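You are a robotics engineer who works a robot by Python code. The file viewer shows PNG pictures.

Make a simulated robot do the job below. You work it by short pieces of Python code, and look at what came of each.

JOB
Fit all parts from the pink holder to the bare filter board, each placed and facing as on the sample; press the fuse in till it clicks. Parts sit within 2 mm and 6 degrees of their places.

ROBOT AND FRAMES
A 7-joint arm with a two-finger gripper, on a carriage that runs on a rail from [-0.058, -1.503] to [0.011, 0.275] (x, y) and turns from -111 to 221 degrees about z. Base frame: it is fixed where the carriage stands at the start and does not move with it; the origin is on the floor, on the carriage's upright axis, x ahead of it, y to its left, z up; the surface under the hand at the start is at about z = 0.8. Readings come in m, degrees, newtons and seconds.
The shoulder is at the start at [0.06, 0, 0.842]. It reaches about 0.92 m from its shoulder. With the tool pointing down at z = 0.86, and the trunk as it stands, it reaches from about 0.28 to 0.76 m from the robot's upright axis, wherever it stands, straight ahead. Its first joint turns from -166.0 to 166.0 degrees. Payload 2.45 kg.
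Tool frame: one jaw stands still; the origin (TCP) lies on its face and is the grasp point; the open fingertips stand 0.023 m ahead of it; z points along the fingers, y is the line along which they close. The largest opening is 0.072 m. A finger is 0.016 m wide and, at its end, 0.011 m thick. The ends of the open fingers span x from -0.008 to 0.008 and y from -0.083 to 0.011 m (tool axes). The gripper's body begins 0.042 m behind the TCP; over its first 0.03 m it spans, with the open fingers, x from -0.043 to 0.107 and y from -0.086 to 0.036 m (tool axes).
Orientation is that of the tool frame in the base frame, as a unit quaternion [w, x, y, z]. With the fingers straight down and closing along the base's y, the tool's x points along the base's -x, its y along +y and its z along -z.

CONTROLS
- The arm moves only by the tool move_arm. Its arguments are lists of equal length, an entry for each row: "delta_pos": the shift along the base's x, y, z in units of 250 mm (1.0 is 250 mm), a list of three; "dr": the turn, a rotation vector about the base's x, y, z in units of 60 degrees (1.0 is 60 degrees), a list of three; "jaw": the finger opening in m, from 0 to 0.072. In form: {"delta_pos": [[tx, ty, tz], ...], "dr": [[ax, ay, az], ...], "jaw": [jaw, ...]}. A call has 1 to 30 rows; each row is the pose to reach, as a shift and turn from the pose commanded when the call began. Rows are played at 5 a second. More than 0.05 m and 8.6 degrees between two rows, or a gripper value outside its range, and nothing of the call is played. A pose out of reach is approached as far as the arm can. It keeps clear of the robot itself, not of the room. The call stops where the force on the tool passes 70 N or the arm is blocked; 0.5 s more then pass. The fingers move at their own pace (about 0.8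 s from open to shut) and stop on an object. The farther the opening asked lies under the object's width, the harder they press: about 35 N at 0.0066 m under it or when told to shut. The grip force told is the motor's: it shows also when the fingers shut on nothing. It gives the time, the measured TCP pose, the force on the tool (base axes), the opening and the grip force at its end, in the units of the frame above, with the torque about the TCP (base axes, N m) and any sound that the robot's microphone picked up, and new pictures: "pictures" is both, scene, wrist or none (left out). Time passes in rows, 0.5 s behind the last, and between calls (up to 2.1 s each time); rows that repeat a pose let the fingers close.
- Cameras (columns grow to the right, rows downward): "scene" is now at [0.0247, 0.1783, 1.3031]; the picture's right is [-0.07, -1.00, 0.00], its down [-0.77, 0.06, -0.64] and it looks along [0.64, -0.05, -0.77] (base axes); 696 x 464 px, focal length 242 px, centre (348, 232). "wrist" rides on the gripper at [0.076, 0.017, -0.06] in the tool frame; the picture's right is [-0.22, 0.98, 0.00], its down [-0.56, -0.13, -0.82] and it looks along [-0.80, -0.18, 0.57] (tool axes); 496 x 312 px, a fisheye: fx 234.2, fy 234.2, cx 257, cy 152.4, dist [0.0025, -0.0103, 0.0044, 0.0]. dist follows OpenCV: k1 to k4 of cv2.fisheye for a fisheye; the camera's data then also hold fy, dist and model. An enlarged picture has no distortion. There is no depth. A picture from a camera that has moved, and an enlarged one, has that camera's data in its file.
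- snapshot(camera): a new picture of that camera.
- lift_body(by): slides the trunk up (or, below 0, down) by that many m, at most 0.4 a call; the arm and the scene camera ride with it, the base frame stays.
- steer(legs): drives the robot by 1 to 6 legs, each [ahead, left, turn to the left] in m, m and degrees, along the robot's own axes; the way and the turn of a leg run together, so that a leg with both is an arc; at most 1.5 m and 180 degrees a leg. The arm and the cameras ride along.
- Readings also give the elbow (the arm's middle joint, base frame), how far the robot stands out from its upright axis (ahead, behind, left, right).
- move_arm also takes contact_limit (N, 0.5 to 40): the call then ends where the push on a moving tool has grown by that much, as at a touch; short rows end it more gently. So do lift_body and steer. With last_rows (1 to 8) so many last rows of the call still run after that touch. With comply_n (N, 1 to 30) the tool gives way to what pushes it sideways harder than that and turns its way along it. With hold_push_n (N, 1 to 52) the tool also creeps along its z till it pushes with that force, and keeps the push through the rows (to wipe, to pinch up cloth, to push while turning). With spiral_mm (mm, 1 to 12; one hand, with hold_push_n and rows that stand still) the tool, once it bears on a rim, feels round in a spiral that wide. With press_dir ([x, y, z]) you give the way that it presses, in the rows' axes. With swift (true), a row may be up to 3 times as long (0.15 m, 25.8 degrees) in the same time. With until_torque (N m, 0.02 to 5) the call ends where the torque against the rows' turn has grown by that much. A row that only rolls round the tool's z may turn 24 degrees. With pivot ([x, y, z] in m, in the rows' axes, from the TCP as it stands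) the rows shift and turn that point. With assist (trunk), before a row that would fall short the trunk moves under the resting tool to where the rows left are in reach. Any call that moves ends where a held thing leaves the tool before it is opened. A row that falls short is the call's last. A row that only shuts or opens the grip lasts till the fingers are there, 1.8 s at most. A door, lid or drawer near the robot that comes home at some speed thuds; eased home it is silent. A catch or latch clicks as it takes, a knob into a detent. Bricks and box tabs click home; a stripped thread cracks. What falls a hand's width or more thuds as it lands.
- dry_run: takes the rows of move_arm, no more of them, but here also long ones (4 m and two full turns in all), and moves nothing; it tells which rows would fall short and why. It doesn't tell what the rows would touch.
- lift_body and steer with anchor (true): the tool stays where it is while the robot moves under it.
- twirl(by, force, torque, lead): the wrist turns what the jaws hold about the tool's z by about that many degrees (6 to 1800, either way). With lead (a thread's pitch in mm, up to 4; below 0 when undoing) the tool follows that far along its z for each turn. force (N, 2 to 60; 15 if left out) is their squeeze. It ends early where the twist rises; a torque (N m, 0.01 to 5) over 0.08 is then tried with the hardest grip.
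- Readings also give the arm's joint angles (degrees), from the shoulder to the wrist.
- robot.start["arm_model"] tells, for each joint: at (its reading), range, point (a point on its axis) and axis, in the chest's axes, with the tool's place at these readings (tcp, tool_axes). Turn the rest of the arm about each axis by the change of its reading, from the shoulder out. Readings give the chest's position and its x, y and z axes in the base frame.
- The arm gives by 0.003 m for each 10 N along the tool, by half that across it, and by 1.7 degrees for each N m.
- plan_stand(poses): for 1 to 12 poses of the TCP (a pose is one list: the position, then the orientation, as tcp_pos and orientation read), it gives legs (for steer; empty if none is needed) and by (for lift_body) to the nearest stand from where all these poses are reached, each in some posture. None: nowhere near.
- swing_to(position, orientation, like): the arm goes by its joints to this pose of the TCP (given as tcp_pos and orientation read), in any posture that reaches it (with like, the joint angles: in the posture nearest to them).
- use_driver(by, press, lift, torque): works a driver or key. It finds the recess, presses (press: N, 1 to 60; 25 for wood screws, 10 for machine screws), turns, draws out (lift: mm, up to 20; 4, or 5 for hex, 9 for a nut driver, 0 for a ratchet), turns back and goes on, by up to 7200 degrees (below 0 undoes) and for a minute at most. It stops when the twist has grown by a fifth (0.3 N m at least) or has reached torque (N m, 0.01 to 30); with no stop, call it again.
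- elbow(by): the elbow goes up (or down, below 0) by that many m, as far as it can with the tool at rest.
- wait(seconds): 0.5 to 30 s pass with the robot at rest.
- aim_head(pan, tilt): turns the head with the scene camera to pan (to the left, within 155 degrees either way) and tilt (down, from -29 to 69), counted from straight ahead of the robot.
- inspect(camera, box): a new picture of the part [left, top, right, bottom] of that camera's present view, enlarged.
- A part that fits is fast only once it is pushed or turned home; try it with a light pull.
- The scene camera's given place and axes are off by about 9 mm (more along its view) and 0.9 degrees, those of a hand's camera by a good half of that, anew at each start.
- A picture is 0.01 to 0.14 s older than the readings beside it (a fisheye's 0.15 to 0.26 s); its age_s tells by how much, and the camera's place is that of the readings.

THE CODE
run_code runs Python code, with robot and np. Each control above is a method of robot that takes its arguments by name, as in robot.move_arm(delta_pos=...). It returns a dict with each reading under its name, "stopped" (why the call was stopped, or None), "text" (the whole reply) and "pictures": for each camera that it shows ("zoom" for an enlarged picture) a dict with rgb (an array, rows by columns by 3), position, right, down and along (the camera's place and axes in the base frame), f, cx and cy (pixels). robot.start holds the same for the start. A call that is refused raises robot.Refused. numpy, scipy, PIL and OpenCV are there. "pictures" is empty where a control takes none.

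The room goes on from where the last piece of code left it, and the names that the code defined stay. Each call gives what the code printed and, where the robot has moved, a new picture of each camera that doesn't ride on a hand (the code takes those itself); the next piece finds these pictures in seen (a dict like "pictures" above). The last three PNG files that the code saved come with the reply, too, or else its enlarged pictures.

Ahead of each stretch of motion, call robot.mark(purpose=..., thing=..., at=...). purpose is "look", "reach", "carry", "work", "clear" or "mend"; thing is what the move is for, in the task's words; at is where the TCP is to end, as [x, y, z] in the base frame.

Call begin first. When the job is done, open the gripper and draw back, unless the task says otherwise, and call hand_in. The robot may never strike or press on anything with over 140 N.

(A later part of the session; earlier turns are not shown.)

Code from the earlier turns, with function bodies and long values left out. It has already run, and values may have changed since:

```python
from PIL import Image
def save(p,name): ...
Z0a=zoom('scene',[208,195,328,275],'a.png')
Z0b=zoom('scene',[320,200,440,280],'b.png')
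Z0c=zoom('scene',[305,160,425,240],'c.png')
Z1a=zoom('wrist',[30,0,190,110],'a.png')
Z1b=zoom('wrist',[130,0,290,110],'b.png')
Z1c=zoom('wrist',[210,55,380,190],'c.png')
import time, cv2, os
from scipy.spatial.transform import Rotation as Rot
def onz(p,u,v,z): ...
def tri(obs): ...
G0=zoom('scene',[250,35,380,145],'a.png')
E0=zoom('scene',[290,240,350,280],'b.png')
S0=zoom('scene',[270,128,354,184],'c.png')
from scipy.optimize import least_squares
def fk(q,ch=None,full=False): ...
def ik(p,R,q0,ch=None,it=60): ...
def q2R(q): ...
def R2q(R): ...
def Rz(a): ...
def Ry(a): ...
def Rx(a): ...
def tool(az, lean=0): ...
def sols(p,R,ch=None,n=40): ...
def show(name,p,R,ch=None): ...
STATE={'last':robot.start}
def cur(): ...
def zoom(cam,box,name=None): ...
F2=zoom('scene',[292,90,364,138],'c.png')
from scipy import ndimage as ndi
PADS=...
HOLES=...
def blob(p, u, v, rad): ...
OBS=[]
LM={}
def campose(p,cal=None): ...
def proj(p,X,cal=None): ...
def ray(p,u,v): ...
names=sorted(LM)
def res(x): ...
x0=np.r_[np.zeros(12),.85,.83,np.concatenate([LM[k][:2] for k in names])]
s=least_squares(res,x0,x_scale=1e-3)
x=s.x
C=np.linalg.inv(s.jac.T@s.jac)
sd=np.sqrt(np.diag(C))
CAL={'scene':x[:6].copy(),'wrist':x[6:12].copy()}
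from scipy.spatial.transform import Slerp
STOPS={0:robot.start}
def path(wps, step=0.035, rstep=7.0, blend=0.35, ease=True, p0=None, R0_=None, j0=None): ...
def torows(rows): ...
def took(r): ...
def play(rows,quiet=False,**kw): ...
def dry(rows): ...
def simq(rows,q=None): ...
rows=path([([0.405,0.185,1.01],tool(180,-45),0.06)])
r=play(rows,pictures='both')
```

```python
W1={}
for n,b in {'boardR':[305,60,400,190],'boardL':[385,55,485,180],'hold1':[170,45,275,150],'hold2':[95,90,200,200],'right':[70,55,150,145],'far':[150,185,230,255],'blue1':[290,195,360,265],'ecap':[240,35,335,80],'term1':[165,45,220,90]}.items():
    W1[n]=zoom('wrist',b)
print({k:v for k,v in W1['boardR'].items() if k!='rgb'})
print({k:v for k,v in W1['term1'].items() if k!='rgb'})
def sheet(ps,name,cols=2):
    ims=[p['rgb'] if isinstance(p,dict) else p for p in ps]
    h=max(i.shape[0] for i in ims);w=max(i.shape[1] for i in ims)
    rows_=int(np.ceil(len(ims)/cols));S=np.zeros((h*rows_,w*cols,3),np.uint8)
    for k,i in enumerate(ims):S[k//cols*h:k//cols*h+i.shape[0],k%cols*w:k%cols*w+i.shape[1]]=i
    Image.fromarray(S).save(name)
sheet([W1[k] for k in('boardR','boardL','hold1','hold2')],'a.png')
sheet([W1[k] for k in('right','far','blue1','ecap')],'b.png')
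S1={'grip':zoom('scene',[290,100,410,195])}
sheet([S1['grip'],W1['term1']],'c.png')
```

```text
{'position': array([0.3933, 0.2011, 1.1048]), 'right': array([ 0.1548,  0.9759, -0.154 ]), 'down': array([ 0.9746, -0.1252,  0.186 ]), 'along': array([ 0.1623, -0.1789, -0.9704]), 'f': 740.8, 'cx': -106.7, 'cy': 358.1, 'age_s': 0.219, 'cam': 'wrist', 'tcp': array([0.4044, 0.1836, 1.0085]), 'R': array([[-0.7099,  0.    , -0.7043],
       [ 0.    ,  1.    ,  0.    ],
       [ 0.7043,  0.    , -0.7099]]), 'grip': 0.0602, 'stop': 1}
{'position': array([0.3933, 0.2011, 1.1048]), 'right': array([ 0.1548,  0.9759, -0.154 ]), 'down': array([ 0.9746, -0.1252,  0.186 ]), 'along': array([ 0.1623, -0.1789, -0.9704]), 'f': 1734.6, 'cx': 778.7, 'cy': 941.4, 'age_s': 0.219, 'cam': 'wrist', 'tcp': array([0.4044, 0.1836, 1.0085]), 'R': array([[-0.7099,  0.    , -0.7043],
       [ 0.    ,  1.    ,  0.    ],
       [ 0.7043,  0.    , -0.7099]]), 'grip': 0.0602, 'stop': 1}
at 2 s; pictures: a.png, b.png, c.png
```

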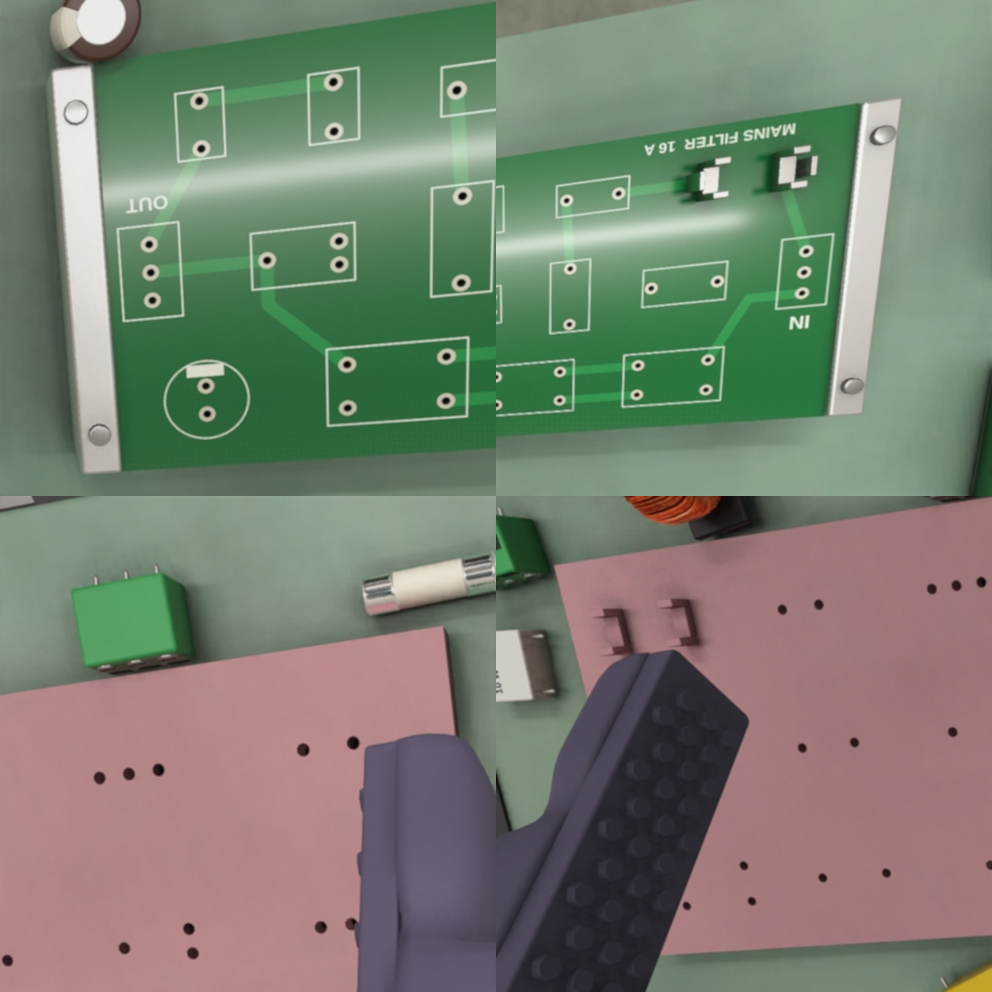

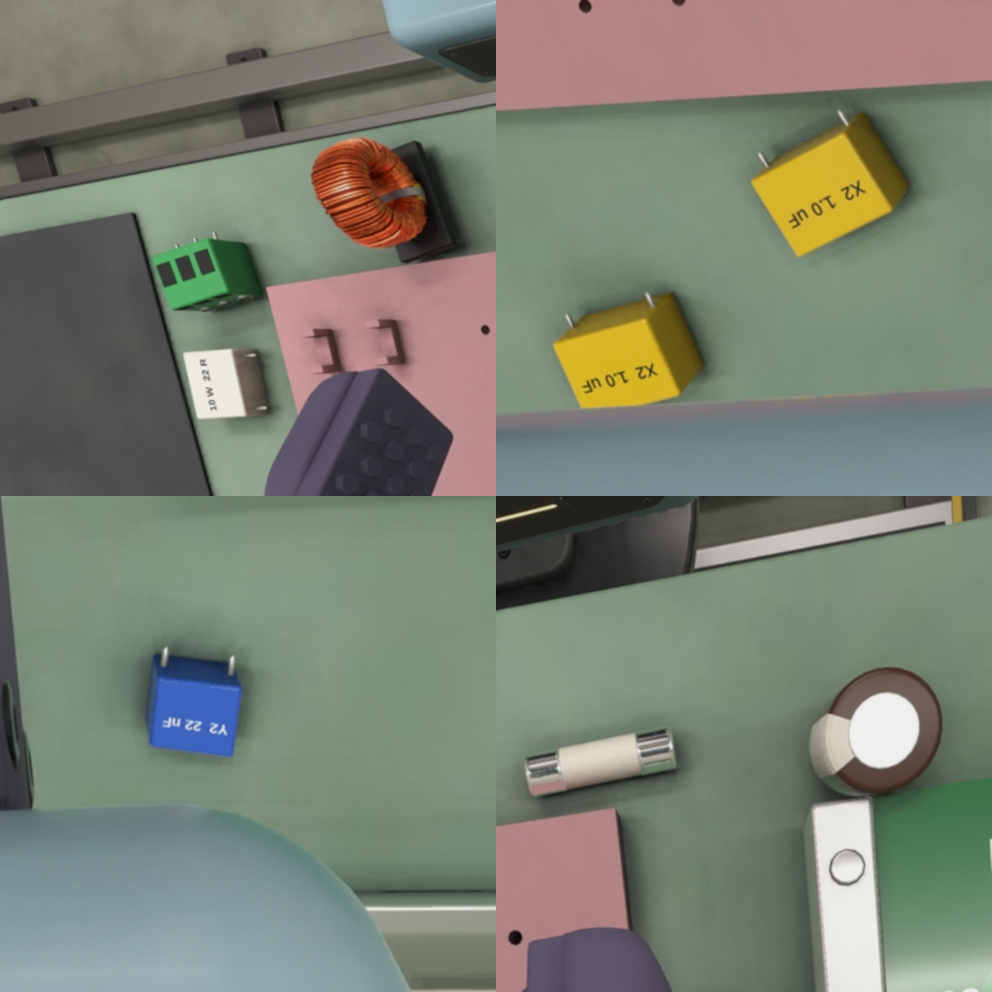

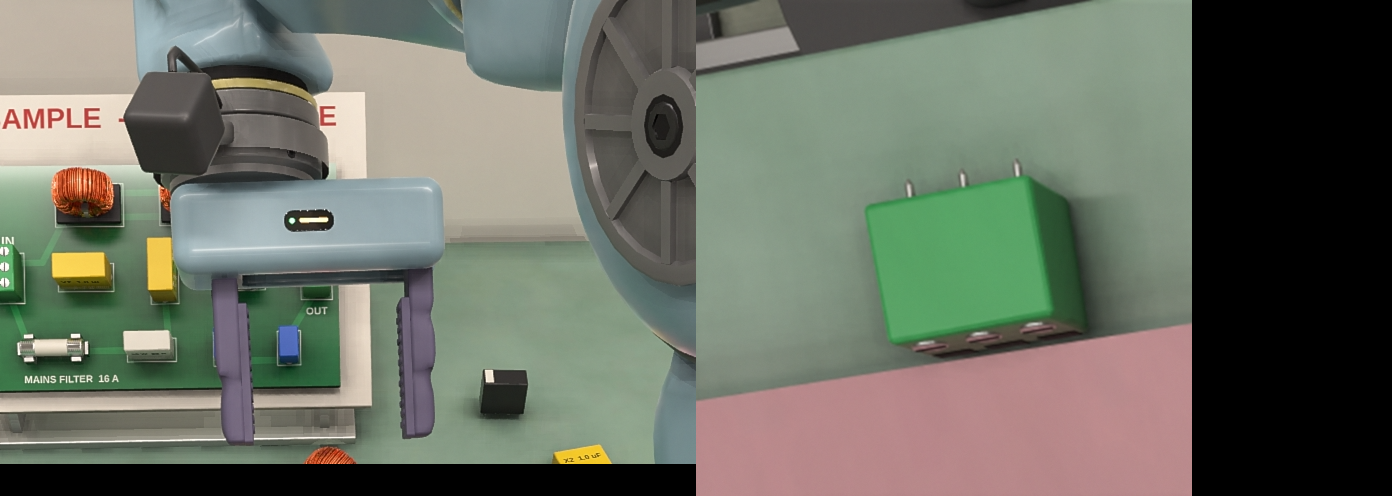

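```python
from scipy.sparse import lil_matrix
DSTOP={}
def campose(p,cal=None,ds=None):
    c=(CAL if cal is None else cal)[p['cam']]
    if '_M' not in p:
        M=np.array([p['right'],p['down'],p['along']]).T
        U,_,Vt=np.linalg.svd(M);p['_M']=U@Vt
    M=p['_M'];o=np.array(p['position'])+M@c[3:];M=M@Rot.from_rotvec(c[:3]).as_matrix()
    d=(DSTOP if ds is None else ds).get((p['cam'],p['stop']))
    if d is not None: o=o+d[3:];M=Rot.from_rotvec(d[:3]).as_matrix()@M
    return o,M
def proj(p,X,cal=None,ds=None):
    o,M=campose(p,cal,ds);Y=(np.asarray(X)-o)@M
    return np.stack([p['cx']+p['f']*Y[...,0]/Y[...,2],p['cy']+p['f']*Y[...,1]/Y[...,2]],-1)
GONE=set()
def detect(p,tol_mm=2.5,verbose=True,skip=()):
    o,M=campose(p);found=[]
    for k,X in LM.items():
        if k in GONE or k in skip:continue
        z=(X-o)@M[:,2]
        if z<0.02:continue
        u,v=proj(p,X);sc=p['f']/z
        ring=proj(p,X+0.00125*np.array([[np.cos(a),np.sin(a),0] for a in np.linspace(0,6.28,12)]))
        rad=np.abs(ring-[u,v]).max();area=cv2.contourArea(ring.astype(np.float32))
        b=blob(p,u,v,rad+tol_mm*1e-3*sc/2.2)
        if b and np.hypot(b[0]-u,b[1]-v)<tol_mm*1e-3*sc and 0.35*area<b[2]<1.9*area+6: found.append((p,k,b[0],b[1],max(0.3,0.00004*sc)))
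    if verbose and found:
        e=np.array([np.array(f[2:4])-proj(p,LM[f[1]]) for f in found]);print(len(found),'found; mean',e.mean(0).round(2),'sd',e.std(0).round(2))
    return found
SIG={'wrist':(np.radians(0.06),0.0003),'scene':(np.radians(0.02),0.0001)}
def BA(verbose=True):
    global CAL,DSTOP
    pics=[];grp={}
    for o in OBS:
        if id(o[0]) not in grp:grp[id(o[0])]=[];pics.append(o[0])
        grp[id(o[0])].append(o)
    keys=sorted({(p['cam'],p['stop']) for p in pics});idx={k:i for i,k in enumerate(names)}
    ish=np.array([k[0]=='h' for k in names]);nL=len(names);b0=14+2*nL
    G=[(p,np.array([idx[o[1]] for o in grp[id(p)]]),np.array([o[2:4] for o in grp[id(p)]]),np.array([o[4] for o in grp[id(p)]])[:,None]) for p in pics]
    def un(x):
        return {'scene':x[:6],'wrist':x[6:12]},np.c_[x[14:b0].reshape(-1,2),np.where(ish,x[13],x[12])],{k:x[b0+6*i:b0+6*i+6] for i,k in enumerate(keys)}
    def res(x,w):
        cal,L,ds=un(x)
        r=[x[:3]/np.radians(.52),x[3:6]/[.004,.004,.007],x[6:9]/np.radians(.3),x[9:12]/[.0022,.0022,.004]]
        for k in keys:r+=[ds[k][:3]/SIG[k[0]][0],ds[k][3:]/SIG[k[0]][1]]
        r+=[f(cal,ds) for f in EXTRA]
        pr=np.concatenate(r)
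        e=np.concatenate([((proj(p,L[i],cal,ds)-uv)/sg) for p,i,uv,sg in G])
        return (pr,e) if w is None else np.r_[pr,(e*w[:,None]).ravel()]
    x=np.r_[CAL['scene'],CAL['wrist'],LM['w1'][2],LM['h0'][2],np.concatenate([LM[k][:2] for k in names]),np.concatenate([DSTOP.get(k,np.zeros(6)) for k in keys])]
    w=np.ones(len(OBS))
    for it in range(6):
        r0=res(x,w);J=np.empty((len(r0),len(x)))
        if it in(0,1,3,5) or True:
            for j in range(len(x)):
                y=x.copy();y[j]+=1e-6;J[:,j]=(res(y,w)-r0)/1e-6
        H=J.T@J;x=x-np.linalg.solve(H,J.T@r0)
        pr,e=res(x,None);n=np.linalg.norm(e,axis=1);w=1/np.sqrt(1+(n/2.0)**2)**(1 if it<2 else 2)
    cal,L,ds=un(x);CAL={k:v.copy() for k,v in cal.items()};DSTOP.update({k:v.copy() for k,v in ds.items()})
    for k in names:LM[k]=L[idx[k]].copy()
    sd=np.sqrt(np.diag(np.linalg.inv(H)))
    if verbose:
        f=lambda c:np.r_[np.degrees(c[:3]),c[3:]*1000].round(2)
        print('scene',f(x[:6]),f(sd[:6]));print('wrist',f(x[6:12]),f(sd[6:12]));print('zb,zh',x[12:14],sd[12:14],'xy sd',sd[14:16])
        print('median res',np.median(n),'outliers',(n>4).sum(),'of',len(n),'prior chi2',(pr**2).sum())
        for k in keys[-8:]:print(k,f(ds[k]))
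    return n
EXTRA=[]
OBS[:]=[o for o in OBS if o[4]!=0.5]
OBS+=[o for o in detect(Z1b,1.0) if o[1].startswith('ec')]
for k in('boardR','boardL','hold1','hold2'):OBS+=detect(W1[k],4.0)
n=BA()
```

```text
7 found; mean [ 0.02 -0.02] sd [0.01 0.03]
4 found; mean [-5.59 -7.1 ] sd [0.27 2.78]
2 found; mean [-5.27 -5.25] sd [0.05 0.04]
1 found; mean [-4.84 -3.61] sd [0. 0.]
scene [ 0.06  0.13 -0.46  0.12 -2.97 -7.95] [0.13 0.19 0.12 2.39 1.86 4.09]
wrist [-0.21  0.36  0.08 -0.21 -1.27 -1.67] [0.21 0.1  0.16 1.95 1.47 1.03]
zb,zh [0.8545 0.8311] [0.0035 0.0037] xy sd [0.0019 0.0024]
median res 0.0835741777827344 outliers 1 of 84 prior chi2 6.178279394592154
('scene', 0) [-0. -0.  0.  0. -0.  0.]
('wrist', 0) [ 0.01 -0.01 -0.03 -0.02 -0.04 -0.04]
('wrist', 1) [ 0.03 -0.    0.03  0.02  0.04  0.02]
at 2 s; pictures: none, as the robot has not moved
```

```python
def blob(p,u,v,rad,tol=None):
    g=p['rgb'].astype(float)[...,0]
    H,W=g.shape;tol=rad if tol is None else tol
    R=int(np.ceil(rad*1.9+tol))+2
    if min(u,v,W-u,H-v)<rad*1.3+1:return None
    u0,v0=max(0,int(u)-R),max(0,int(v)-R)
    s=ndi.gaussian_filter(g[v0:int(v)+R+1,u0:int(u)+R+1],0.6)
    hi=np.percentile(s,96);lo=s.min()
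    if hi-lo<50:return None
    lab,n=ndi.label(s<lo+0.5*(hi-lo))
    best=None
    for i in range(1,n+1):
        m=lab==i
        if m[0].any() or m[-1].any() or m[:,0].any() or m[:,-1].any():continue
        w=np.clip(lo+0.6*(hi-lo)-s,0,0.3*(hi-lo))*ndi.binary_dilation(m)
        cy,cx=ndi.center_of_mass(w);d=np.hypot(cx+u0+.5-u,cy+v0+.5-v)
        if best is None or d<best[0]:best=(d,cx+u0+.5,cy+v0+.5,m.sum())
    return None if best is None else best[1:]
def detect(p,tol_mm=2.0,verbose=True,skip=(),dbg=False):
    o,M=campose(p);found=[]
    for k,X in LM.items():
        if k in GONE or k in skip:continue
        z=(X-o)@M[:,2]
        if z<0.02:continue
        u,v=proj(p,X);sc=p['f']/z
        rr=0.0016 if k[0]=='h' else 0.0011
        ring=proj(p,X+rr*np.array([[np.cos(a),np.sin(a),0] for a in np.linspace(0,6.28,12)]))
        rad=np.abs(ring-[u,v]).max();area=cv2.contourArea(ring.astype(np.float32))
        b=blob(p,u,v,rad,tol_mm*1e-3*sc)
        if dbg and b:print(k,np.round([u,v,b[0]-u,b[1]-v,b[2]/area],2))
        if b and np.hypot(b[0]-u,b[1]-v)<tol_mm*1e-3*sc and 0.5*area<b[2]<1.8*area+6: found.append((p,k,b[0],b[1],max(0.2,0.00003*sc)))
    if verbose and found:
        e=np.array([np.array(f[2:4])-proj(p,LM[f[1]]) for f in found]);print(len(found),'found; mean',e.mean(0).round(2),'sd',e.std(0).round(2))
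    return found
OBS[:]=[o for o,e in zip(OBS,n) if o[0]['stop']==0]
for k in('boardR','boardL','hold1','hold2'):OBS+=detect(W1[k],2.5,dbg=k in('boardR','hold1'))
n=BA()
```

```text
ec1 [205.98 386.12   0.02  -0.06   1.1 ]
ec2 [204.66 359.39  -0.24   3.98   1.05]
re1 [339.05 241.16   0.01   0.     0.94]
out1 [150.79 272.68   0.06  -0.03   0.99]
out2 [149.19 244.56   0.01  -0.04   0.97]
out3 [147.3  216.15 -10.8   -9.68   0.49]
bB1 [199.91 118.81  -3.41  15.18   0.05]
5 found; mean [-0.03  0.77] sd [0.11 1.61]
2 found; mean [0.   0.04] sd [0.01 0.03]
h15 [189.06 432.89  -0.06   0.03   1.16]
1 found; mean [-0.06  0.03] sd [0. 0.]
scene [ 0.06  0.14 -0.46  0.08 -3.   -7.86] [0.13 0.19 0.12 2.38 1.84 4.06]
wrist [-0.22  0.37  0.08 -0.21 -1.24 -1.65] [0.21 0.1  0.16 1.95 1.46 1.03]
zb,zh [0.8546 0.8312] [0.0035 0.0037] xy sd [0.0019 0.0024]
median res 0.0786020295432329 outliers 2 of 85 prior chi2 6.230392454604422
('scene', 0) [-0. -0.  0.  0. -0.  0.]
('wrist', 0) [ 0.01 -0.01 -0.03 -0.02 -0.04 -0.04]
('wrist', 1) [ 0.03 -0.    0.03  0.02  0.04  0.02]
at 2 s; pictures: none, as the robot has not moved
```

```python
OBS[:]=[o for o in OBS if o[0]['stop']==0]
def seed(p,d,rad):
    for k,(u,v) in d.items():
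        b=blob(p,u,v,rad,3)
        if b:OBS.append((p,k,b[0],b[1],0.3))
        else:print('miss',k)
seed(W1['boardR'],{'ec1':(207,414),'ec2':(206,386),'out1':(152,300),'out3':(149,244),'bB2':(199,101),'bA2':(333,82),'w2':(457,90),'yB1':(461,283),'chR1':(446,401),'re3':(267,260)},3.5)
seed(W1['hold1'],{'h22':(353,247),'h23':(303,253),'h24':(158,274),'h26':(99,282),'h17':(124,452)},6)
DSTOP={}
n=BA()
OBS[:]=[o for o in OBS if o[0]['stop']==0]
for k in('boardR','boardL','hold1','hold2'):OBS+=detect(W1[k],2.0)
n=BA()
```

```text
scene [ 0.13  0.27 -0.34  1.19  1.42 -6.38] [0.09 0.13 0.12 2.19 1.62 4.09]
wrist [-0.3   0.24  0.21  0.26 -3.44  7.12] [0.13 0.1  0.14 1.93 1.32 1.06]
zb,zh [0.8377 0.8161] [0.0037 0.0039] xy sd [0.0017 0.0023]
median res 0.0703680914082284 outliers 0 of 92 prior chi2 10.302764548663635
('scene', 0) [-0. -0.  0. -0. -0.  0.]
('wrist', 0) [ 0.01 -0.03 -0.01  0.09 -0.04 -0.06]
('wrist', 1) [ 0.01  0.02  0.01 -0.08  0.04  0.06]
19 found; mean [-0.01  0.  ] sd [0.05 0.05]
15 found; mean [-0.19  0.  ] sd [0.09 0.05]
10 found; mean [0.02 0.05] sd [0.11 0.09]
13 found; mean [-0.05 -0.1 ] sd [0.08 0.05]
scene [ 0.15  0.23 -0.34  1.24  1.3  -5.55] [0.06 0.11 0.11 2.11 1.48 3.86]
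wrist [-0.32  0.27  0.21  0.27 -3.5   7.11] [0.08 0.08 0.13 1.92 1.24 1.03]
zb,zh [0.8382 0.8165] [0.0035 0.0037] xy sd [0.0014 0.0023]
median res 0.15378986726402594 outliers 0 of 134 prior chi2 10.746533024712802
('scene', 0) [-0. -0.  0. -0. -0.  0.]
('wrist', 0) [ 0.02 -0.03 -0.03  0.09 -0.02 -0.06]
('wrist', 1) [ 0.02  0.01  0.03 -0.08  0.03  0.06]
at 2 s; pictures: none, as the robot has not moved
```

```python
MOUNT_P=np.array([0.0756,0.0170,-0.0598])
_a=np.array([-0.7998,-0.1777,0.5734]);_a/=np.linalg.norm(_a);_r=np.cross([0,0,-1.],_a);_r/=np.linalg.norm(_r);_r*=np.sign(_r[1])
MOUNT_R=np.array([_r,np.cross(_a,_r),_a]).T;print(MOUNT_R.T)
WP={0:Z1b,1:W1['boardR']}  # one wrist picture for each stop
def toolpose(stop,ds=None):
    p=WP[stop];z={'wrist':np.zeros(6)}
    o,M=campose(p,z,ds);R=M@MOUNT_R.T;return o-R@MOUNT_P,R
for s_ in WP:
    t,R=toolpose(s_,{});print(t,STOPS[s_]['tcp_pos'],np.degrees(Rot.from_matrix(R@q2R(STOPS[s_]['orientation']).T).as_rotvec()))
def boxedges(lo,hi):
    c=np.array([[x,y,z] for x in(lo[0],hi[0]) for y in(lo[1],hi[1]) for z in(lo[2],hi[2])])
    return [(c[i],c[j]) for i in range(8) for j in range(i) if bin(i^j).count('1')==1]
def draw(p,segs,col=(255,255,0),img=None,T=None,up=1):
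    img=cv2.resize(p['rgb'],None,fx=up,fy=up,interpolation=cv2.INTER_CUBIC) if img is None else img
    up=img.shape[0]/p['rgb'].shape[0]
    o,M=campose(p)
    for a,b in segs:
        X=np.array([a,b],float)
        if T is not None:X=X@T[1].T+T[0]
        if ((X-o)@M[:,2]<0.005).any():continue
        uv=np.clip((proj(p,X)*up-0.5)*16,-1e6,1e6).round().astype(int)
        cv2.line(img,tuple(map(int,uv[0])),tuple(map(int,uv[1])),col,1,cv2.LINE_AA,4)
    return img
def fingers(g): return boxedges([-.008,0,-.03],[.008,.011,.023])+boxedges([-.008,-g-.011,-.03],[.008,-g,.023])
W1['fix']=zoom('wrist',[225,75,295,145]);W1['mov']=zoom('wrist',[90,110,160,180]);W1['led']=zoom('wrist',[110,275,170,312])
S1['fing']=zoom('scene',[305,135,395,195])
sheet([draw(W1['fix'],fingers(.0602),T=toolpose(1)),draw(W1['mov'],fingers(.0602),T=toolpose(1)),W1['led']],'a.png',3)
for p in (G0,E0,S0):p.update(cam='scene',stop=0)
bodyE=boxedges([-.043,-.086,-.072],[.02,.036,-.042])
sheet([draw(S1['fing'],fingers(.0602)+bodyE,T=toolpose(1)),draw(F2,fingers(.072),T=toolpose(0)),draw(S1['grip'],fingers(.0602)+bodyE,T=toolpose(1)),draw(G0,fingers(.072)+bodyE,T=toolpose(0))],'b.png')
```

```text
[[-0.2169  0.9762  0.    ]
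 [-0.5597 -0.1244 -0.8193]
 [-0.7998 -0.1777  0.5734]]
[0.45   0.2222 1.1037] [0.4492, 0.2227, 1.1044] [ 0.0542 -0.016  -0.037 ]
[0.4047 0.184  1.0091] [0.4044, 0.1836, 1.0085] [-0.0598  0.0877 -0.061 ]
at 2 s; pictures: a.png, b.png
```

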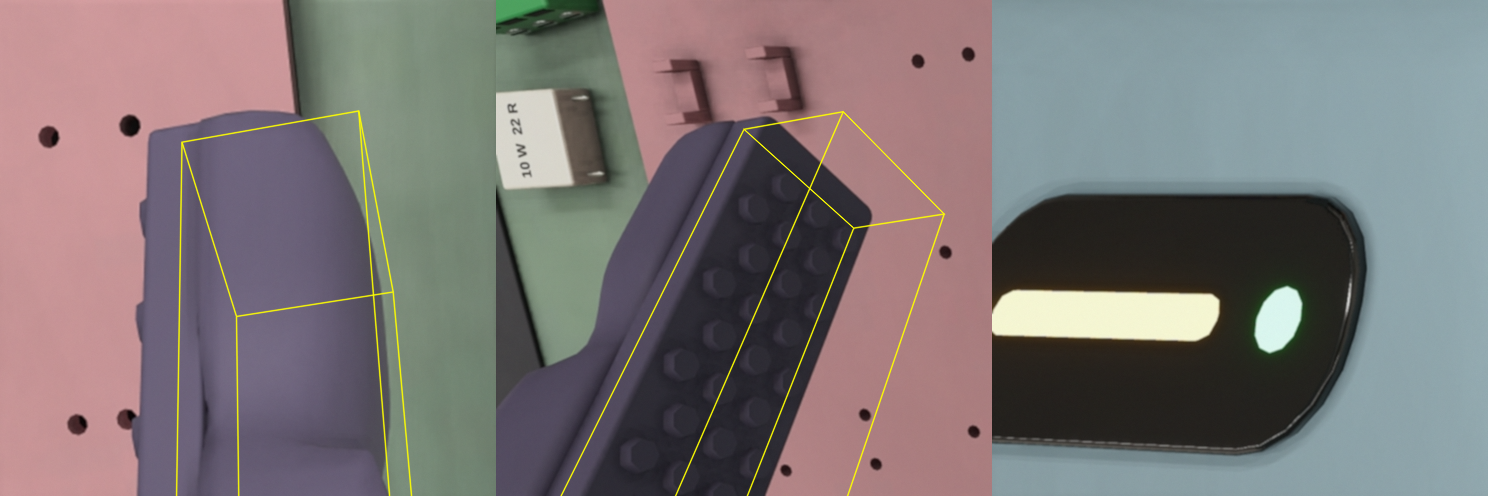

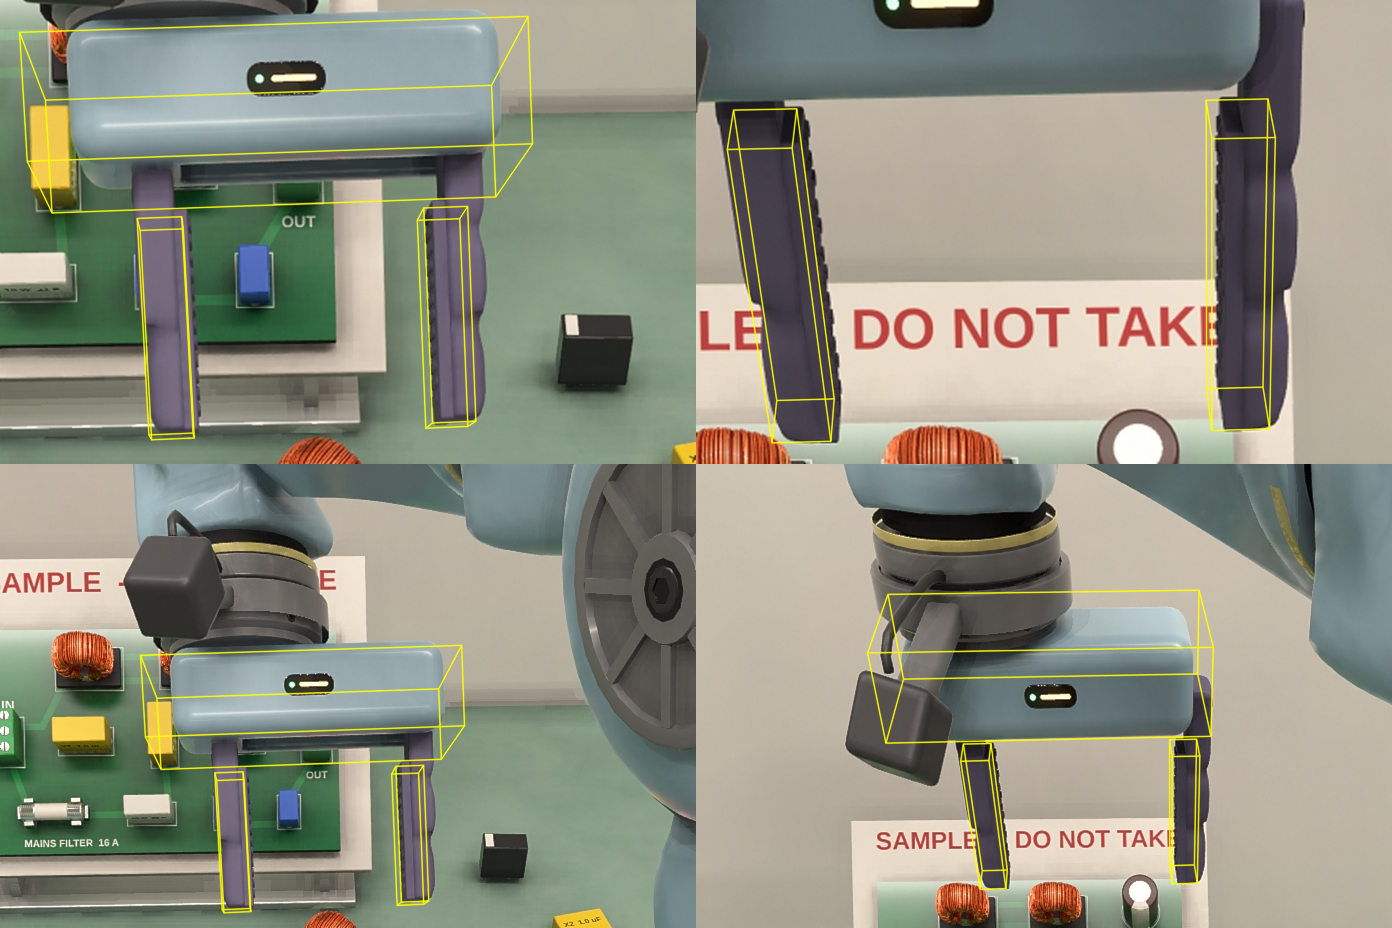

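```python
def grid(p,u0,v0,w,h,up=6,step=10,gamma=1.0,img=None):
    im=(p['rgb'] if img is None else img)[v0:v0+h,u0:u0+w]
    im=(255*(im/255.)**gamma).astype(np.uint8)
    im=cv2.resize(im,None,fx=up,fy=up,interpolation=cv2.INTER_CUBIC)
    for u in range((u0//step+1)*step,u0+w,step):
        x=(u-u0)*up;cv2.line(im,(x,0),(x,8),(255,255,0),1);cv2.putText(im,str(u),(x-10,20),0,0.35,(255,255,0),1)
        for v in range((v0//step+1)*step,v0+h,step): cv2.circle(im,(x,(v-v0)*up),1,(255,255,0),-1)
    for v in range((v0//step+1)*step,v0+h,step):
        y=(v-v0)*up;cv2.line(im,(0,y),(8,y),(255,255,0),1);cv2.putText(im,str(v),(10,y+4),0,0.35,(255,255,0),1)
    return im
sheet([grid(W1['fix'],125,100,130,110,4,gamma=.6),grid(W1['mov'],240,105,150,130,4,gamma=.6),grid(S1['fing'],140,390,70,60,8,gamma=.6),grid(S1['fing'],420,380,70,60,8,gamma=.6)],'a.png')
sheet([grid(F2,70,385,90,70,7,gamma=.6),grid(F2,510,375,90,70,7,gamma=.6)],'b.png')
def led(p,u,v,R):
    s=p['rgb'][v-R:v+R,u-R:u+R].astype(float);w=np.clip(s[...,1]-130,0,60)*(s[...,1]>s[...,0]+5);cy,cx=ndi.center_of_mass(w);return u-R+cx+.5,v-R+cy+.5
LEDS=[(G0,*led(G0,337,233,5)),(S1['fing'],*led(S1['fing'],259,78,7)),(W1['led'],*led(W1['led'],287,319,42))]
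print([l[1:] for l in LEDS])
```

```text
[(np.float64(336.875), np.float64(233.34375)), (np.float64(259.47450657894734), np.float64(78.78097587719299)), (np.float64(286.4542950644889), np.float64(319.59843627371134))]
at 2 s; pictures: a.png, b.png
```

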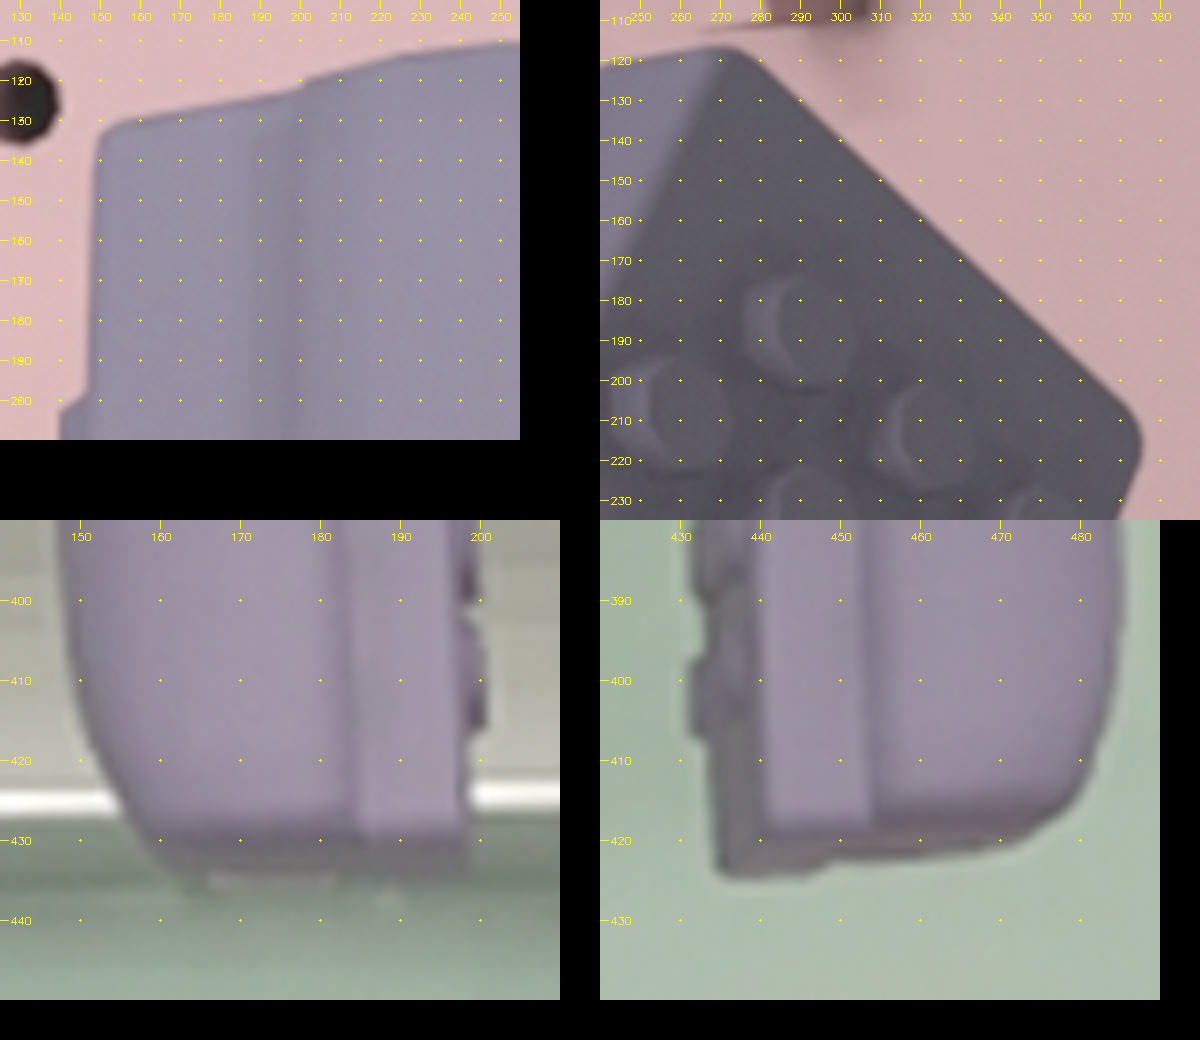

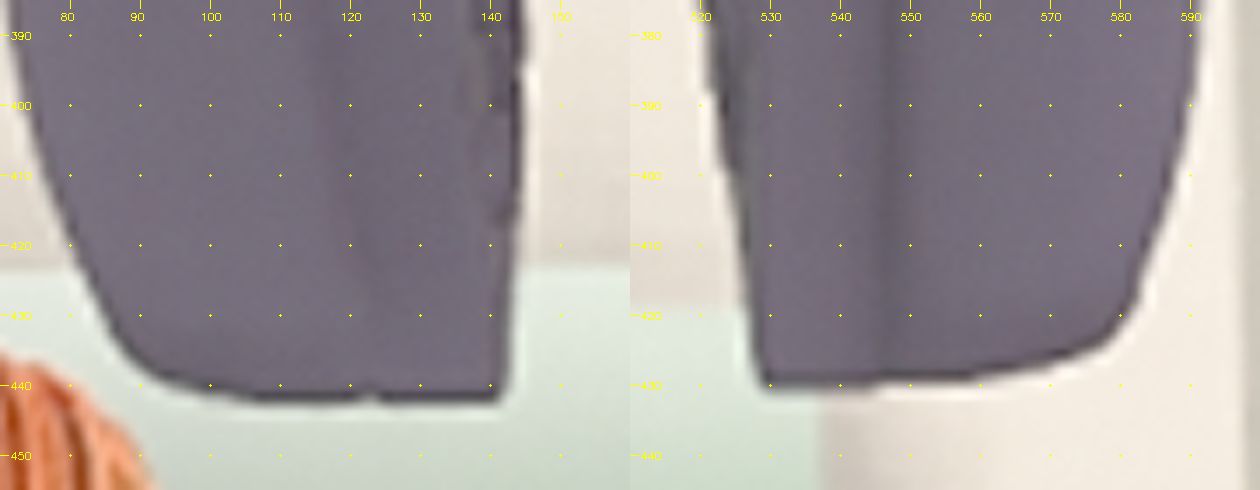

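```python
XP=np.array([0.0003,0.008,0.023,0.02,-0.016,-0.058]) # pad offset, half width, tip z, LED xyz
TOBS=[(W1['fix'],'f+',149,130.5,2),(W1['mov'],'m+',273,113,2.5),(W1['mov'],'m-',378.5,212,2.5),(S1['fing'],'f+',197.5,429.5,1),(S1['fing'],'m+',440.5,419,1),(S1['fing'],'m-',434,425,1),(F2,'f+',142.3,442.7,1),(F2,'m+',528,430.8,1)]+[(l[0],'led',l[1],l[2],s_) for l,s_ in zip(LEDS,(0.4,0.4,1.5))]
STOPS[0]['grip_width']=0.072
def tpoint(k,g,xp):
    if k=='led':return xp[3:6]
    return np.array([xp[1]*(1 if k[1]=='+' else -1),xp[0] if k[0]=='f' else -g-xp[0],xp[2]])
def BA(verbose=True,its=5):
    global CAL,DSTOP,XP
    pics=[];grp={}
    for o in OBS:
        if id(o[0]) not in grp:grp[id(o[0])]=[];pics.append(o[0])
        grp[id(o[0])].append(o)
    keys=sorted({(p['cam'],p['stop']) for p in pics}|{('wrist',t[0]['stop']) for t in TOBS});idx={k:i for i,k in enumerate(names)}
    ish=np.array([k[0]=='h' for k in names]);nL=len(names);b0=20+2*nL
    G=[(p,np.array([idx[o[1]] for o in grp[id(p)]]),np.array([o[2:4] for o in grp[id(p)]]),np.array([o[4] for o in grp[id(p)]])[:,None]) for p in pics]
    def un(x):
        return {'scene':x[:6],'wrist':x[6:12]},np.c_[x[20:b0].reshape(-1,2),np.where(ish,x[13],x[12])],{k:x[b0+6*i:b0+6*i+6] for i,k in enumerate(keys)},x[14:20]
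    def res(x,w):
        cal,L,ds,xp=un(x)
        r=[x[:3]/np.radians(.52),x[3:6]/[.004,.004,.007],x[6:9]/np.radians(.3),x[9:12]/[.0022,.0022,.004],(xp[:3]-[.0003,.008,.023])/[.0004,.0005,.0004]]
        for k in keys:r+=[ds[k][:3]/SIG[k[0]][0],ds[k][3:]/SIG[k[0]][1]]
        tp={}
        for p,k,u,v,sg in TOBS:
            if p['stop'] not in tp:tp[p['stop']]=toolpose(p['stop'],ds)
            t,R=tp[p['stop']];r.append((proj(p,t+R@tpoint(k,STOPS[p['stop']]['grip_width'],xp),cal,ds)-[u,v])/sg)
        r+=[f(cal,ds,x) for f in EXTRA]
        pr=np.concatenate(r)
        e=np.concatenate([((proj(p,L[i],cal,ds)-uv)/sg) for p,i,uv,sg in G])
        return (pr,e) if w is None else np.r_[pr,(e*w[:,None]).ravel()]
    x=np.r_[CAL['scene'],CAL['wrist'],LM['w1'][2],LM['h0'][2],XP,np.concatenate([LM[k][:2] for k in names]),np.concatenate([DSTOP.get(k,np.zeros(6)) for k in keys])]
    w=np.ones(sum(len(g[1]) for g in G))
    for it in range(its):
        r0=res(x,w);J=np.empty((len(r0),len(x)))
        for j in range(len(x)):
            y=x.copy();y[j]+=1e-6;J[:,j]=(res(y,w)-r0)/1e-6
        H=J.T@J;x=x-np.linalg.solve(H,J.T@r0)
        pr,e=res(x,None);n=np.linalg.norm(e,axis=1);w=1/np.sqrt(1+(n/2.0)**2)**(1 if it<1 else 2)
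    cal,L,ds,xp=un(x);XP=xp.copy();CAL={k:v.copy() for k,v in cal.items()};DSTOP.update({k:v.copy() for k,v in ds.items()})
    for k in names:LM[k]=L[idx[k]].copy()
    sd=np.sqrt(np.diag(np.linalg.inv(H)))
    if verbose:
        f=lambda c:np.r_[np.degrees(c[:3]),c[3:]*1000].round(2)
        print('scene',f(x[:6]),f(sd[:6]));print('wrist',f(x[6:12]),f(sd[6:12]));print('zb,zh',x[12:14],sd[12:14],'xy sd',sd[20:22],'XP',XP*1000)
        print('median res',np.median(n).round(2),'outliers',(n>4).sum(),'of',len(n),'prior chi2',(pr**2).sum().round(1),'tool res',pr[15+6*len(keys):].round(1))
        for k in [k for k in keys if k[0]=='wrist'][-8:]:print(k,f(ds[k]))
    return n
n=BA()
for k in PADS:print(k,LM[k])
```

```text
scene [  0.11   0.08  -0.41   1.38   3.11 -11.93] [0.05 0.08 0.08 0.8  0.76 1.77]
wrist [-0.34  0.41  0.14  3.88 -2.75  8.19] [0.07 0.07 0.08 0.21 0.33 0.46]
zb,zh [0.8314 0.8091] [0.0009 0.001 ] xy sd [0.0005 0.0006] XP [  1.4412   7.4613  22.852   21.0072 -18.4114 -58.8104]
median res 0.23 outliers 0 of 134 prior chi2 183.7 tool res [-2.5 -0.6  6.4 -2.   4.6 -2.8 -1.2 -2.3  3.  -2.2  3.2 -3.3 -2.2 -0.4  2.5  0.5  0.2 -0.5 -0.7  2.2 -0.5  0.8]
('wrist', 0) [ 0.02  0.03 -0.05 -0.11  0.43 -0.27]
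('wrist', 1) [-0.04 -0.04  0.05  0.14 -0.42  0.27]
chL1 [0.4797 0.4047 0.8314]
chL2 [0.4785 0.3744 0.8314]
chL3 [0.4646 0.4052 0.8314]
chL4 [0.4634 0.3749 0.8314]
chR1 [0.4773 0.3391 0.8314]
chR2 [0.4762 0.3088 0.8314]
chR3 [0.4622 0.3396 0.8314]
chR4 [0.4611 0.3094 0.8314]
ec1 [0.473  0.2635 0.8314]
ec2 [0.4629 0.2639 0.8314]
in1 [0.4376 0.4426 0.8314]
in2 [0.4281 0.4429 0.8314]
in3 [0.4185 0.4432 0.8314]
yA1 [0.4268 0.4083 0.8314]
yA2 [0.4258 0.3806 0.8314]
yB1 [0.4383 0.3446 0.8314]
yB2 [0.4107 0.3455 0.8314]
re1 [0.427  0.3086 0.8314]
re2 [0.4193 0.3089 0.8314]
re3 [0.4223 0.2865 0.8314]
out1 [0.4305 0.2489 0.8314]
out2 [0.421  0.2492 0.8314]
out3 [0.4114 0.2496 0.8314]
w1 [0.3788 0.3669 0.8314]
w2 [0.378  0.3447 0.8314]
bA1 [0.3843 0.3091 0.8314]
bA2 [0.3692 0.3097 0.8314]
bB1 [0.3828 0.2688 0.8314]
bB2 [0.3677 0.2694 0.8314]
at 2 s; pictures: none, as the robot has not moved
```

```python
XP=np.r_[XP[:6],0.002]
XPRI=([.0003,.008,.023,0.001],[.0008,.0007,.0005,.004])
def tpoint(k,g,xp):
    if k=='led':return xp[3:6]
    return np.array([xp[1]*(1 if k[1]=='+' else -1),xp[0] if k[0]=='f' else -g-xp[6],xp[2]])
def BA(verbose=True,its=5):
    global CAL,DSTOP,XP
    pics=[];grp={}
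    for o in OBS:
        if id(o[0]) not in grp:grp[id(o[0])]=[];pics.append(o[0])
        grp[id(o[0])].append(o)
    keys=sorted({(p['cam'],p['stop']) for p in pics}|{('wrist',t[0]['stop']) for t in TOBS});idx={k:i for i,k in enumerate(names)}
    ish=np.array([k[0]=='h' for k in names]);nL=len(names);a0=14+len(XP);b0=a0+2*nL
    G=[(p,np.array([idx[o[1]] for o in grp[id(p)]]),np.array([o[2:4] for o in grp[id(p)]]),np.array([o[4] for o in grp[id(p)]])[:,None]) for p in pics]
    def un(x):
        return {'scene':x[:6],'wrist':x[6:12]},np.c_[x[a0:b0].reshape(-1,2),np.where(ish,x[13],x[12])],{k:x[b0+6*i:b0+6*i+6] for i,k in enumerate(keys)},x[14:a0]
    def res(x,w):
        cal,L,ds,xp=un(x)
        r=[x[:3]/np.radians(.52),x[3:6]/[.004,.004,.009],x[6:9]/np.radians(.3),x[9:12]/[.0025,.0025,.005],(xp[[0,1,2,6]]-XPRI[0])/XPRI[1]]
        for k in keys:r+=[ds[k][:3]/SIG[k[0]][0],ds[k][3:]/SIG[k[0]][1]]
        tp={}
        for p,k,u,v,sg in TOBS:
            if p['stop'] not in tp:tp[p['stop']]=toolpose(p['stop'],ds)
            t,R=tp[p['stop']];r.append((proj(p,t+R@tpoint(k,STOPS[p['stop']]['grip_width'],xp),cal,ds)-[u,v])/sg)
        r+=[f(cal,ds,x) for f in EXTRA]
        pr=np.concatenate(r)
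        e=np.concatenate([((proj(p,L[i],cal,ds)-uv)/sg) for p,i,uv,sg in G])
        return (pr,e) if w is None else np.r_[pr,(e*w[:,None]).ravel()]
    x=np.r_[CAL['scene'],CAL['wrist'],LM['w1'][2],LM['h0'][2],XP,np.concatenate([LM[k][:2] for k in names]),np.concatenate([DSTOP.get(k,np.zeros(6)) for k in keys])]
    w=np.ones(sum(len(g[1]) for g in G))
    for it in range(its):
        r0=res(x,w);J=np.empty((len(r0),len(x)))
        for j in range(len(x)):
            y=x.copy();y[j]+=1e-6;J[:,j]=(res(y,w)-r0)/1e-6
        H=J.T@J;x=x-np.linalg.solve(H,J.T@r0)
        pr,e=res(x,None);n=np.linalg.norm(e,axis=1);w=1/np.sqrt(1+(n/2.0)**2)**(1 if it<1 else 2)
    cal,L,ds,xp=un(x);XP=xp.copy();CAL={k:v.copy() for k,v in cal.items()};DSTOP.update({k:v.copy() for k,v in ds.items()})
    for k in names:LM[k]=L[idx[k]].copy()
    sd=np.sqrt(np.diag(np.linalg.inv(H)))
    if verbose:
        f=lambda c:np.r_[np.degrees(c[:3]),c[3:]*1000].round(2)
        print('scene',f(x[:6]),f(sd[:6]));print('wrist',f(x[6:12]),f(sd[6:12]));print('zb,zh',x[12:14],sd[12:14],'xy sd',sd[a0:a0+2],'XP',(XP*1000).round(2))
        print('median res',np.median(n).round(2),'outliers',(n>4).sum(),'of',len(n),'prior chi2',(pr**2).sum().round(1),'tool res',pr[16+6*len(keys):].round(1))
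        for k in [k for k in keys if k[0]=='wrist'][-8:]:print(k,f(ds[k]))
    return n
n=BA()
D=lambda a,b:round(np.linalg.norm(LM[a]-LM[b])*1000,2)
print(D('chL1','chL2'),D('chL1','chL3'),D('ec1','ec2'),D('in1','in3'),D('yA1','yA2'),D('w1','w2'),D('bA1','bA2'),D('re1','re2'),D('in2','out2'))
```

```text
scene [  0.12   0.1   -0.4    2.69   3.62 -13.91] [0.05 0.08 0.08 1.07 0.81 1.88]
wrist [-0.33  0.39  0.15  2.7  -2.47  8.01] [0.07 0.07 0.08 0.73 0.38 0.5 ]
zb,zh [0.8305 0.8081] [0.001  0.0011] xy sd [0.0005 0.0009] XP [  0.21   7.44  22.85  21.03 -19.77 -59.17   3.05]
median res 0.23 outliers 0 of 134 prior chi2 169.2 tool res [-2.3 -0.6  6.3 -1.8  4.2 -2.9 -1.4 -2.3  3.2 -2.3  3.4 -3.4 -2.3 -0.3  2.6  0.5  0.4 -0.4 -0.8  2.2 -0.4  0.8]
('wrist', 0) [ 0.02  0.02 -0.05 -0.03  0.51 -0.12]
('wrist', 1) [-0.03 -0.03  0.05  0.06 -0.5   0.12]
30.4 15.18 10.14 19.26 27.8 22.27 15.2 7.7 194.62
at 2 s; pictures: none, as the robot has not moved
```

```python
a=zoom('wrist',[90,110,160,180]);print(a['age_s'],a['position'])
r=robot.wait(seconds=0.5);print(r['text']);took(r)
b=zoom('wrist',[90,110,160,180]);print(b['age_s'],b['position'],b['along'])
sheet([W1['mov'],a,b],'a.png',3)
```

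```text
0.219 [0.3933 0.2011 1.1048]
clock: 2.8
tcp_pos: [0.4045, 0.1836, 1.0085]
orientation: [-0.381, 0.0, 0.925, 0.0]
contact_force: [0.0, -0.1, -0.2]
mean force: [-0.07, 0.24, 0.1]
ft_torque: [0.0, 0.03, -0.02]
grip_width: 0.0602
grasp_force: 0.1
joint angles: [-16.7, 22.2, 6.5, 86.3, -45.4, 148.5, -36.2]
elbow: [0.2395, 0.0578, 1.2047]
trunk travel left (down, up): [-0.325, 0.265]
robot x, y, heading: [0.0015, 0.0024, -0.1]
stands out: [0.593, 0.228, 0.49, 1.718]
chest position: [0.001, -0.0002, 0.8432]
chest axes: [[1.0, 0.0, 0.0], [0.0, 1.0, 0.0], [0.0, 0.0, 1.0]]
head pan, tilt: [-4.2, 50.2]
0.196 [0.3932 0.2011 1.1048] [ 0.163  -0.1791 -0.9703]
at 3 s; pictures: scene, a.png
```

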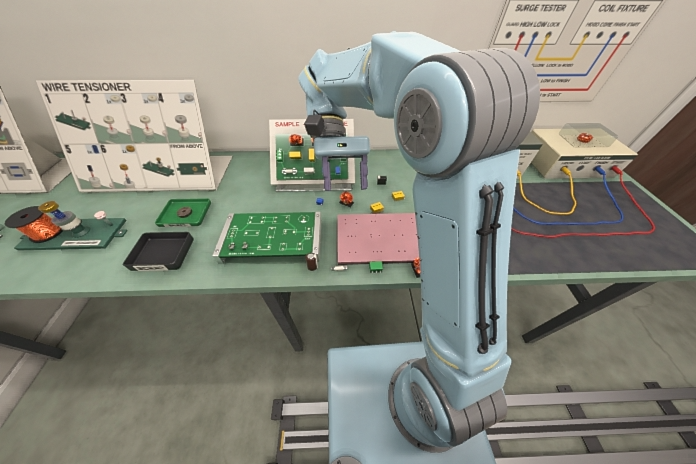

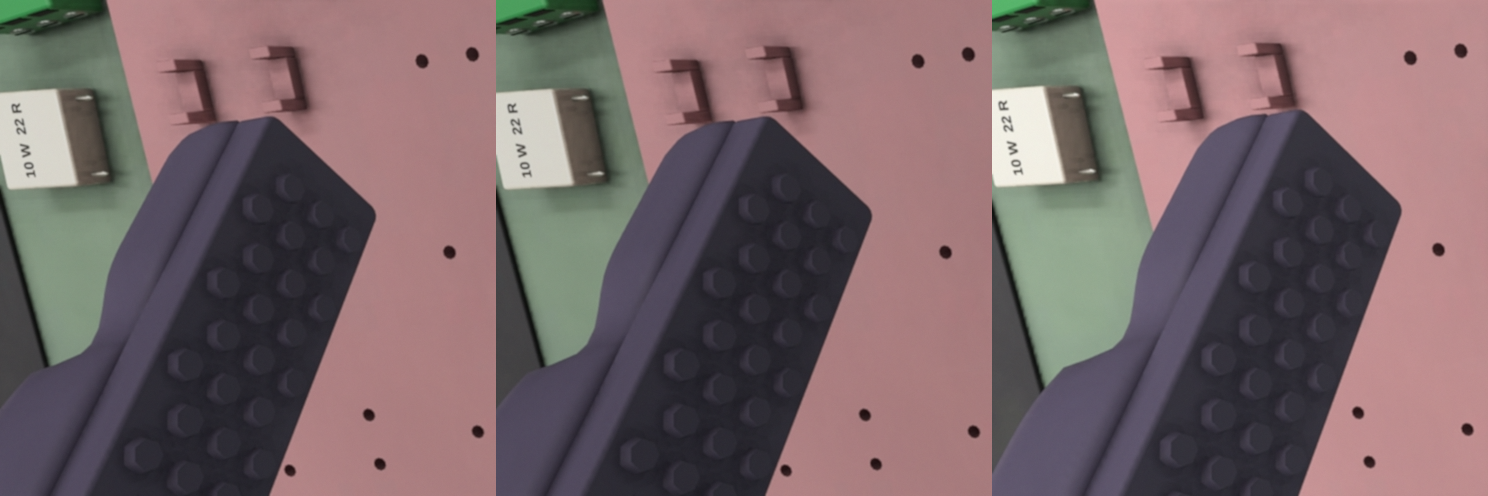

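```python
W2={}
for n,b in {'boardR':[305,60,400,190],'boardL':[385,55,485,180],'hold1':[170,45,275,150],'hold2':[95,90,200,200],'right':[70,55,150,145],'far':[150,185,230,255],'blue1':[290,195,360,265],'ecap':[240,35,335,80],'term1':[165,45,220,90],'fix':[225,75,295,145],'mov':[90,110,160,180],'led':[110,275,170,312],'clips':[425,60,475,100],'sample':[350,245,425,312]}.items():
    W2[n]=zoom('wrist',b)
S2={'fing':zoom('scene',[305,135,395,195]),'grip':zoom('scene',[290,100,410,195]),'board':zoom('scene',[208,195,328,275]),'hold':zoom('scene',[320,200,440,280])}
WP[2]=W2['boardR']
OBS[:]=[o for o in OBS if o[0]['stop']==0]
for k in('boardR','boardL','hold1','hold2'):OBS+=detect(W2[k],3.0)
for k in('board','hold'):OBS+=detect(S2[k],1.5)
sheet([grid(W2['fix'],125,100,130,110,4,gamma=.6),grid(W2['mov'],275,100,150,130,4,gamma=.6),grid(S2['fing'],140,390,70,60,8,gamma=.6),grid(S2['fing'],420,380,70,60,8,gamma=.6)],'a.png')
LEDS=[LEDS[0],(S2['fing'],*led(S2['fing'],259,78,7)),(W2['led'],*led(W2['led'],287,319,42))];print([l[1:] for l in LEDS])
```

```text
19 found; mean [ 1.7  -3.38] sd [0.37 0.43]
15 found; mean [ 1.57 -2.32] sd [0.32 0.23]
9 found; mean [-0.22 -3.95] sd [0.33 0.34]
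12 found; mean [-0.61 -2.98] sd [0.21 0.46]
29 found; mean [ 1.44 -0.84] sd [0.07 0.09]
25 found; mean [ 1.41 -0.86] sd [0.11 0.07]
[(np.float64(336.875), np.float64(233.34375)), (np.float64(259.32084245076584), np.float64(78.65371991247265)), (np.float64(286.4615299137701), np.float64(319.592748985095))]
at 3 s; pictures: a.png
```

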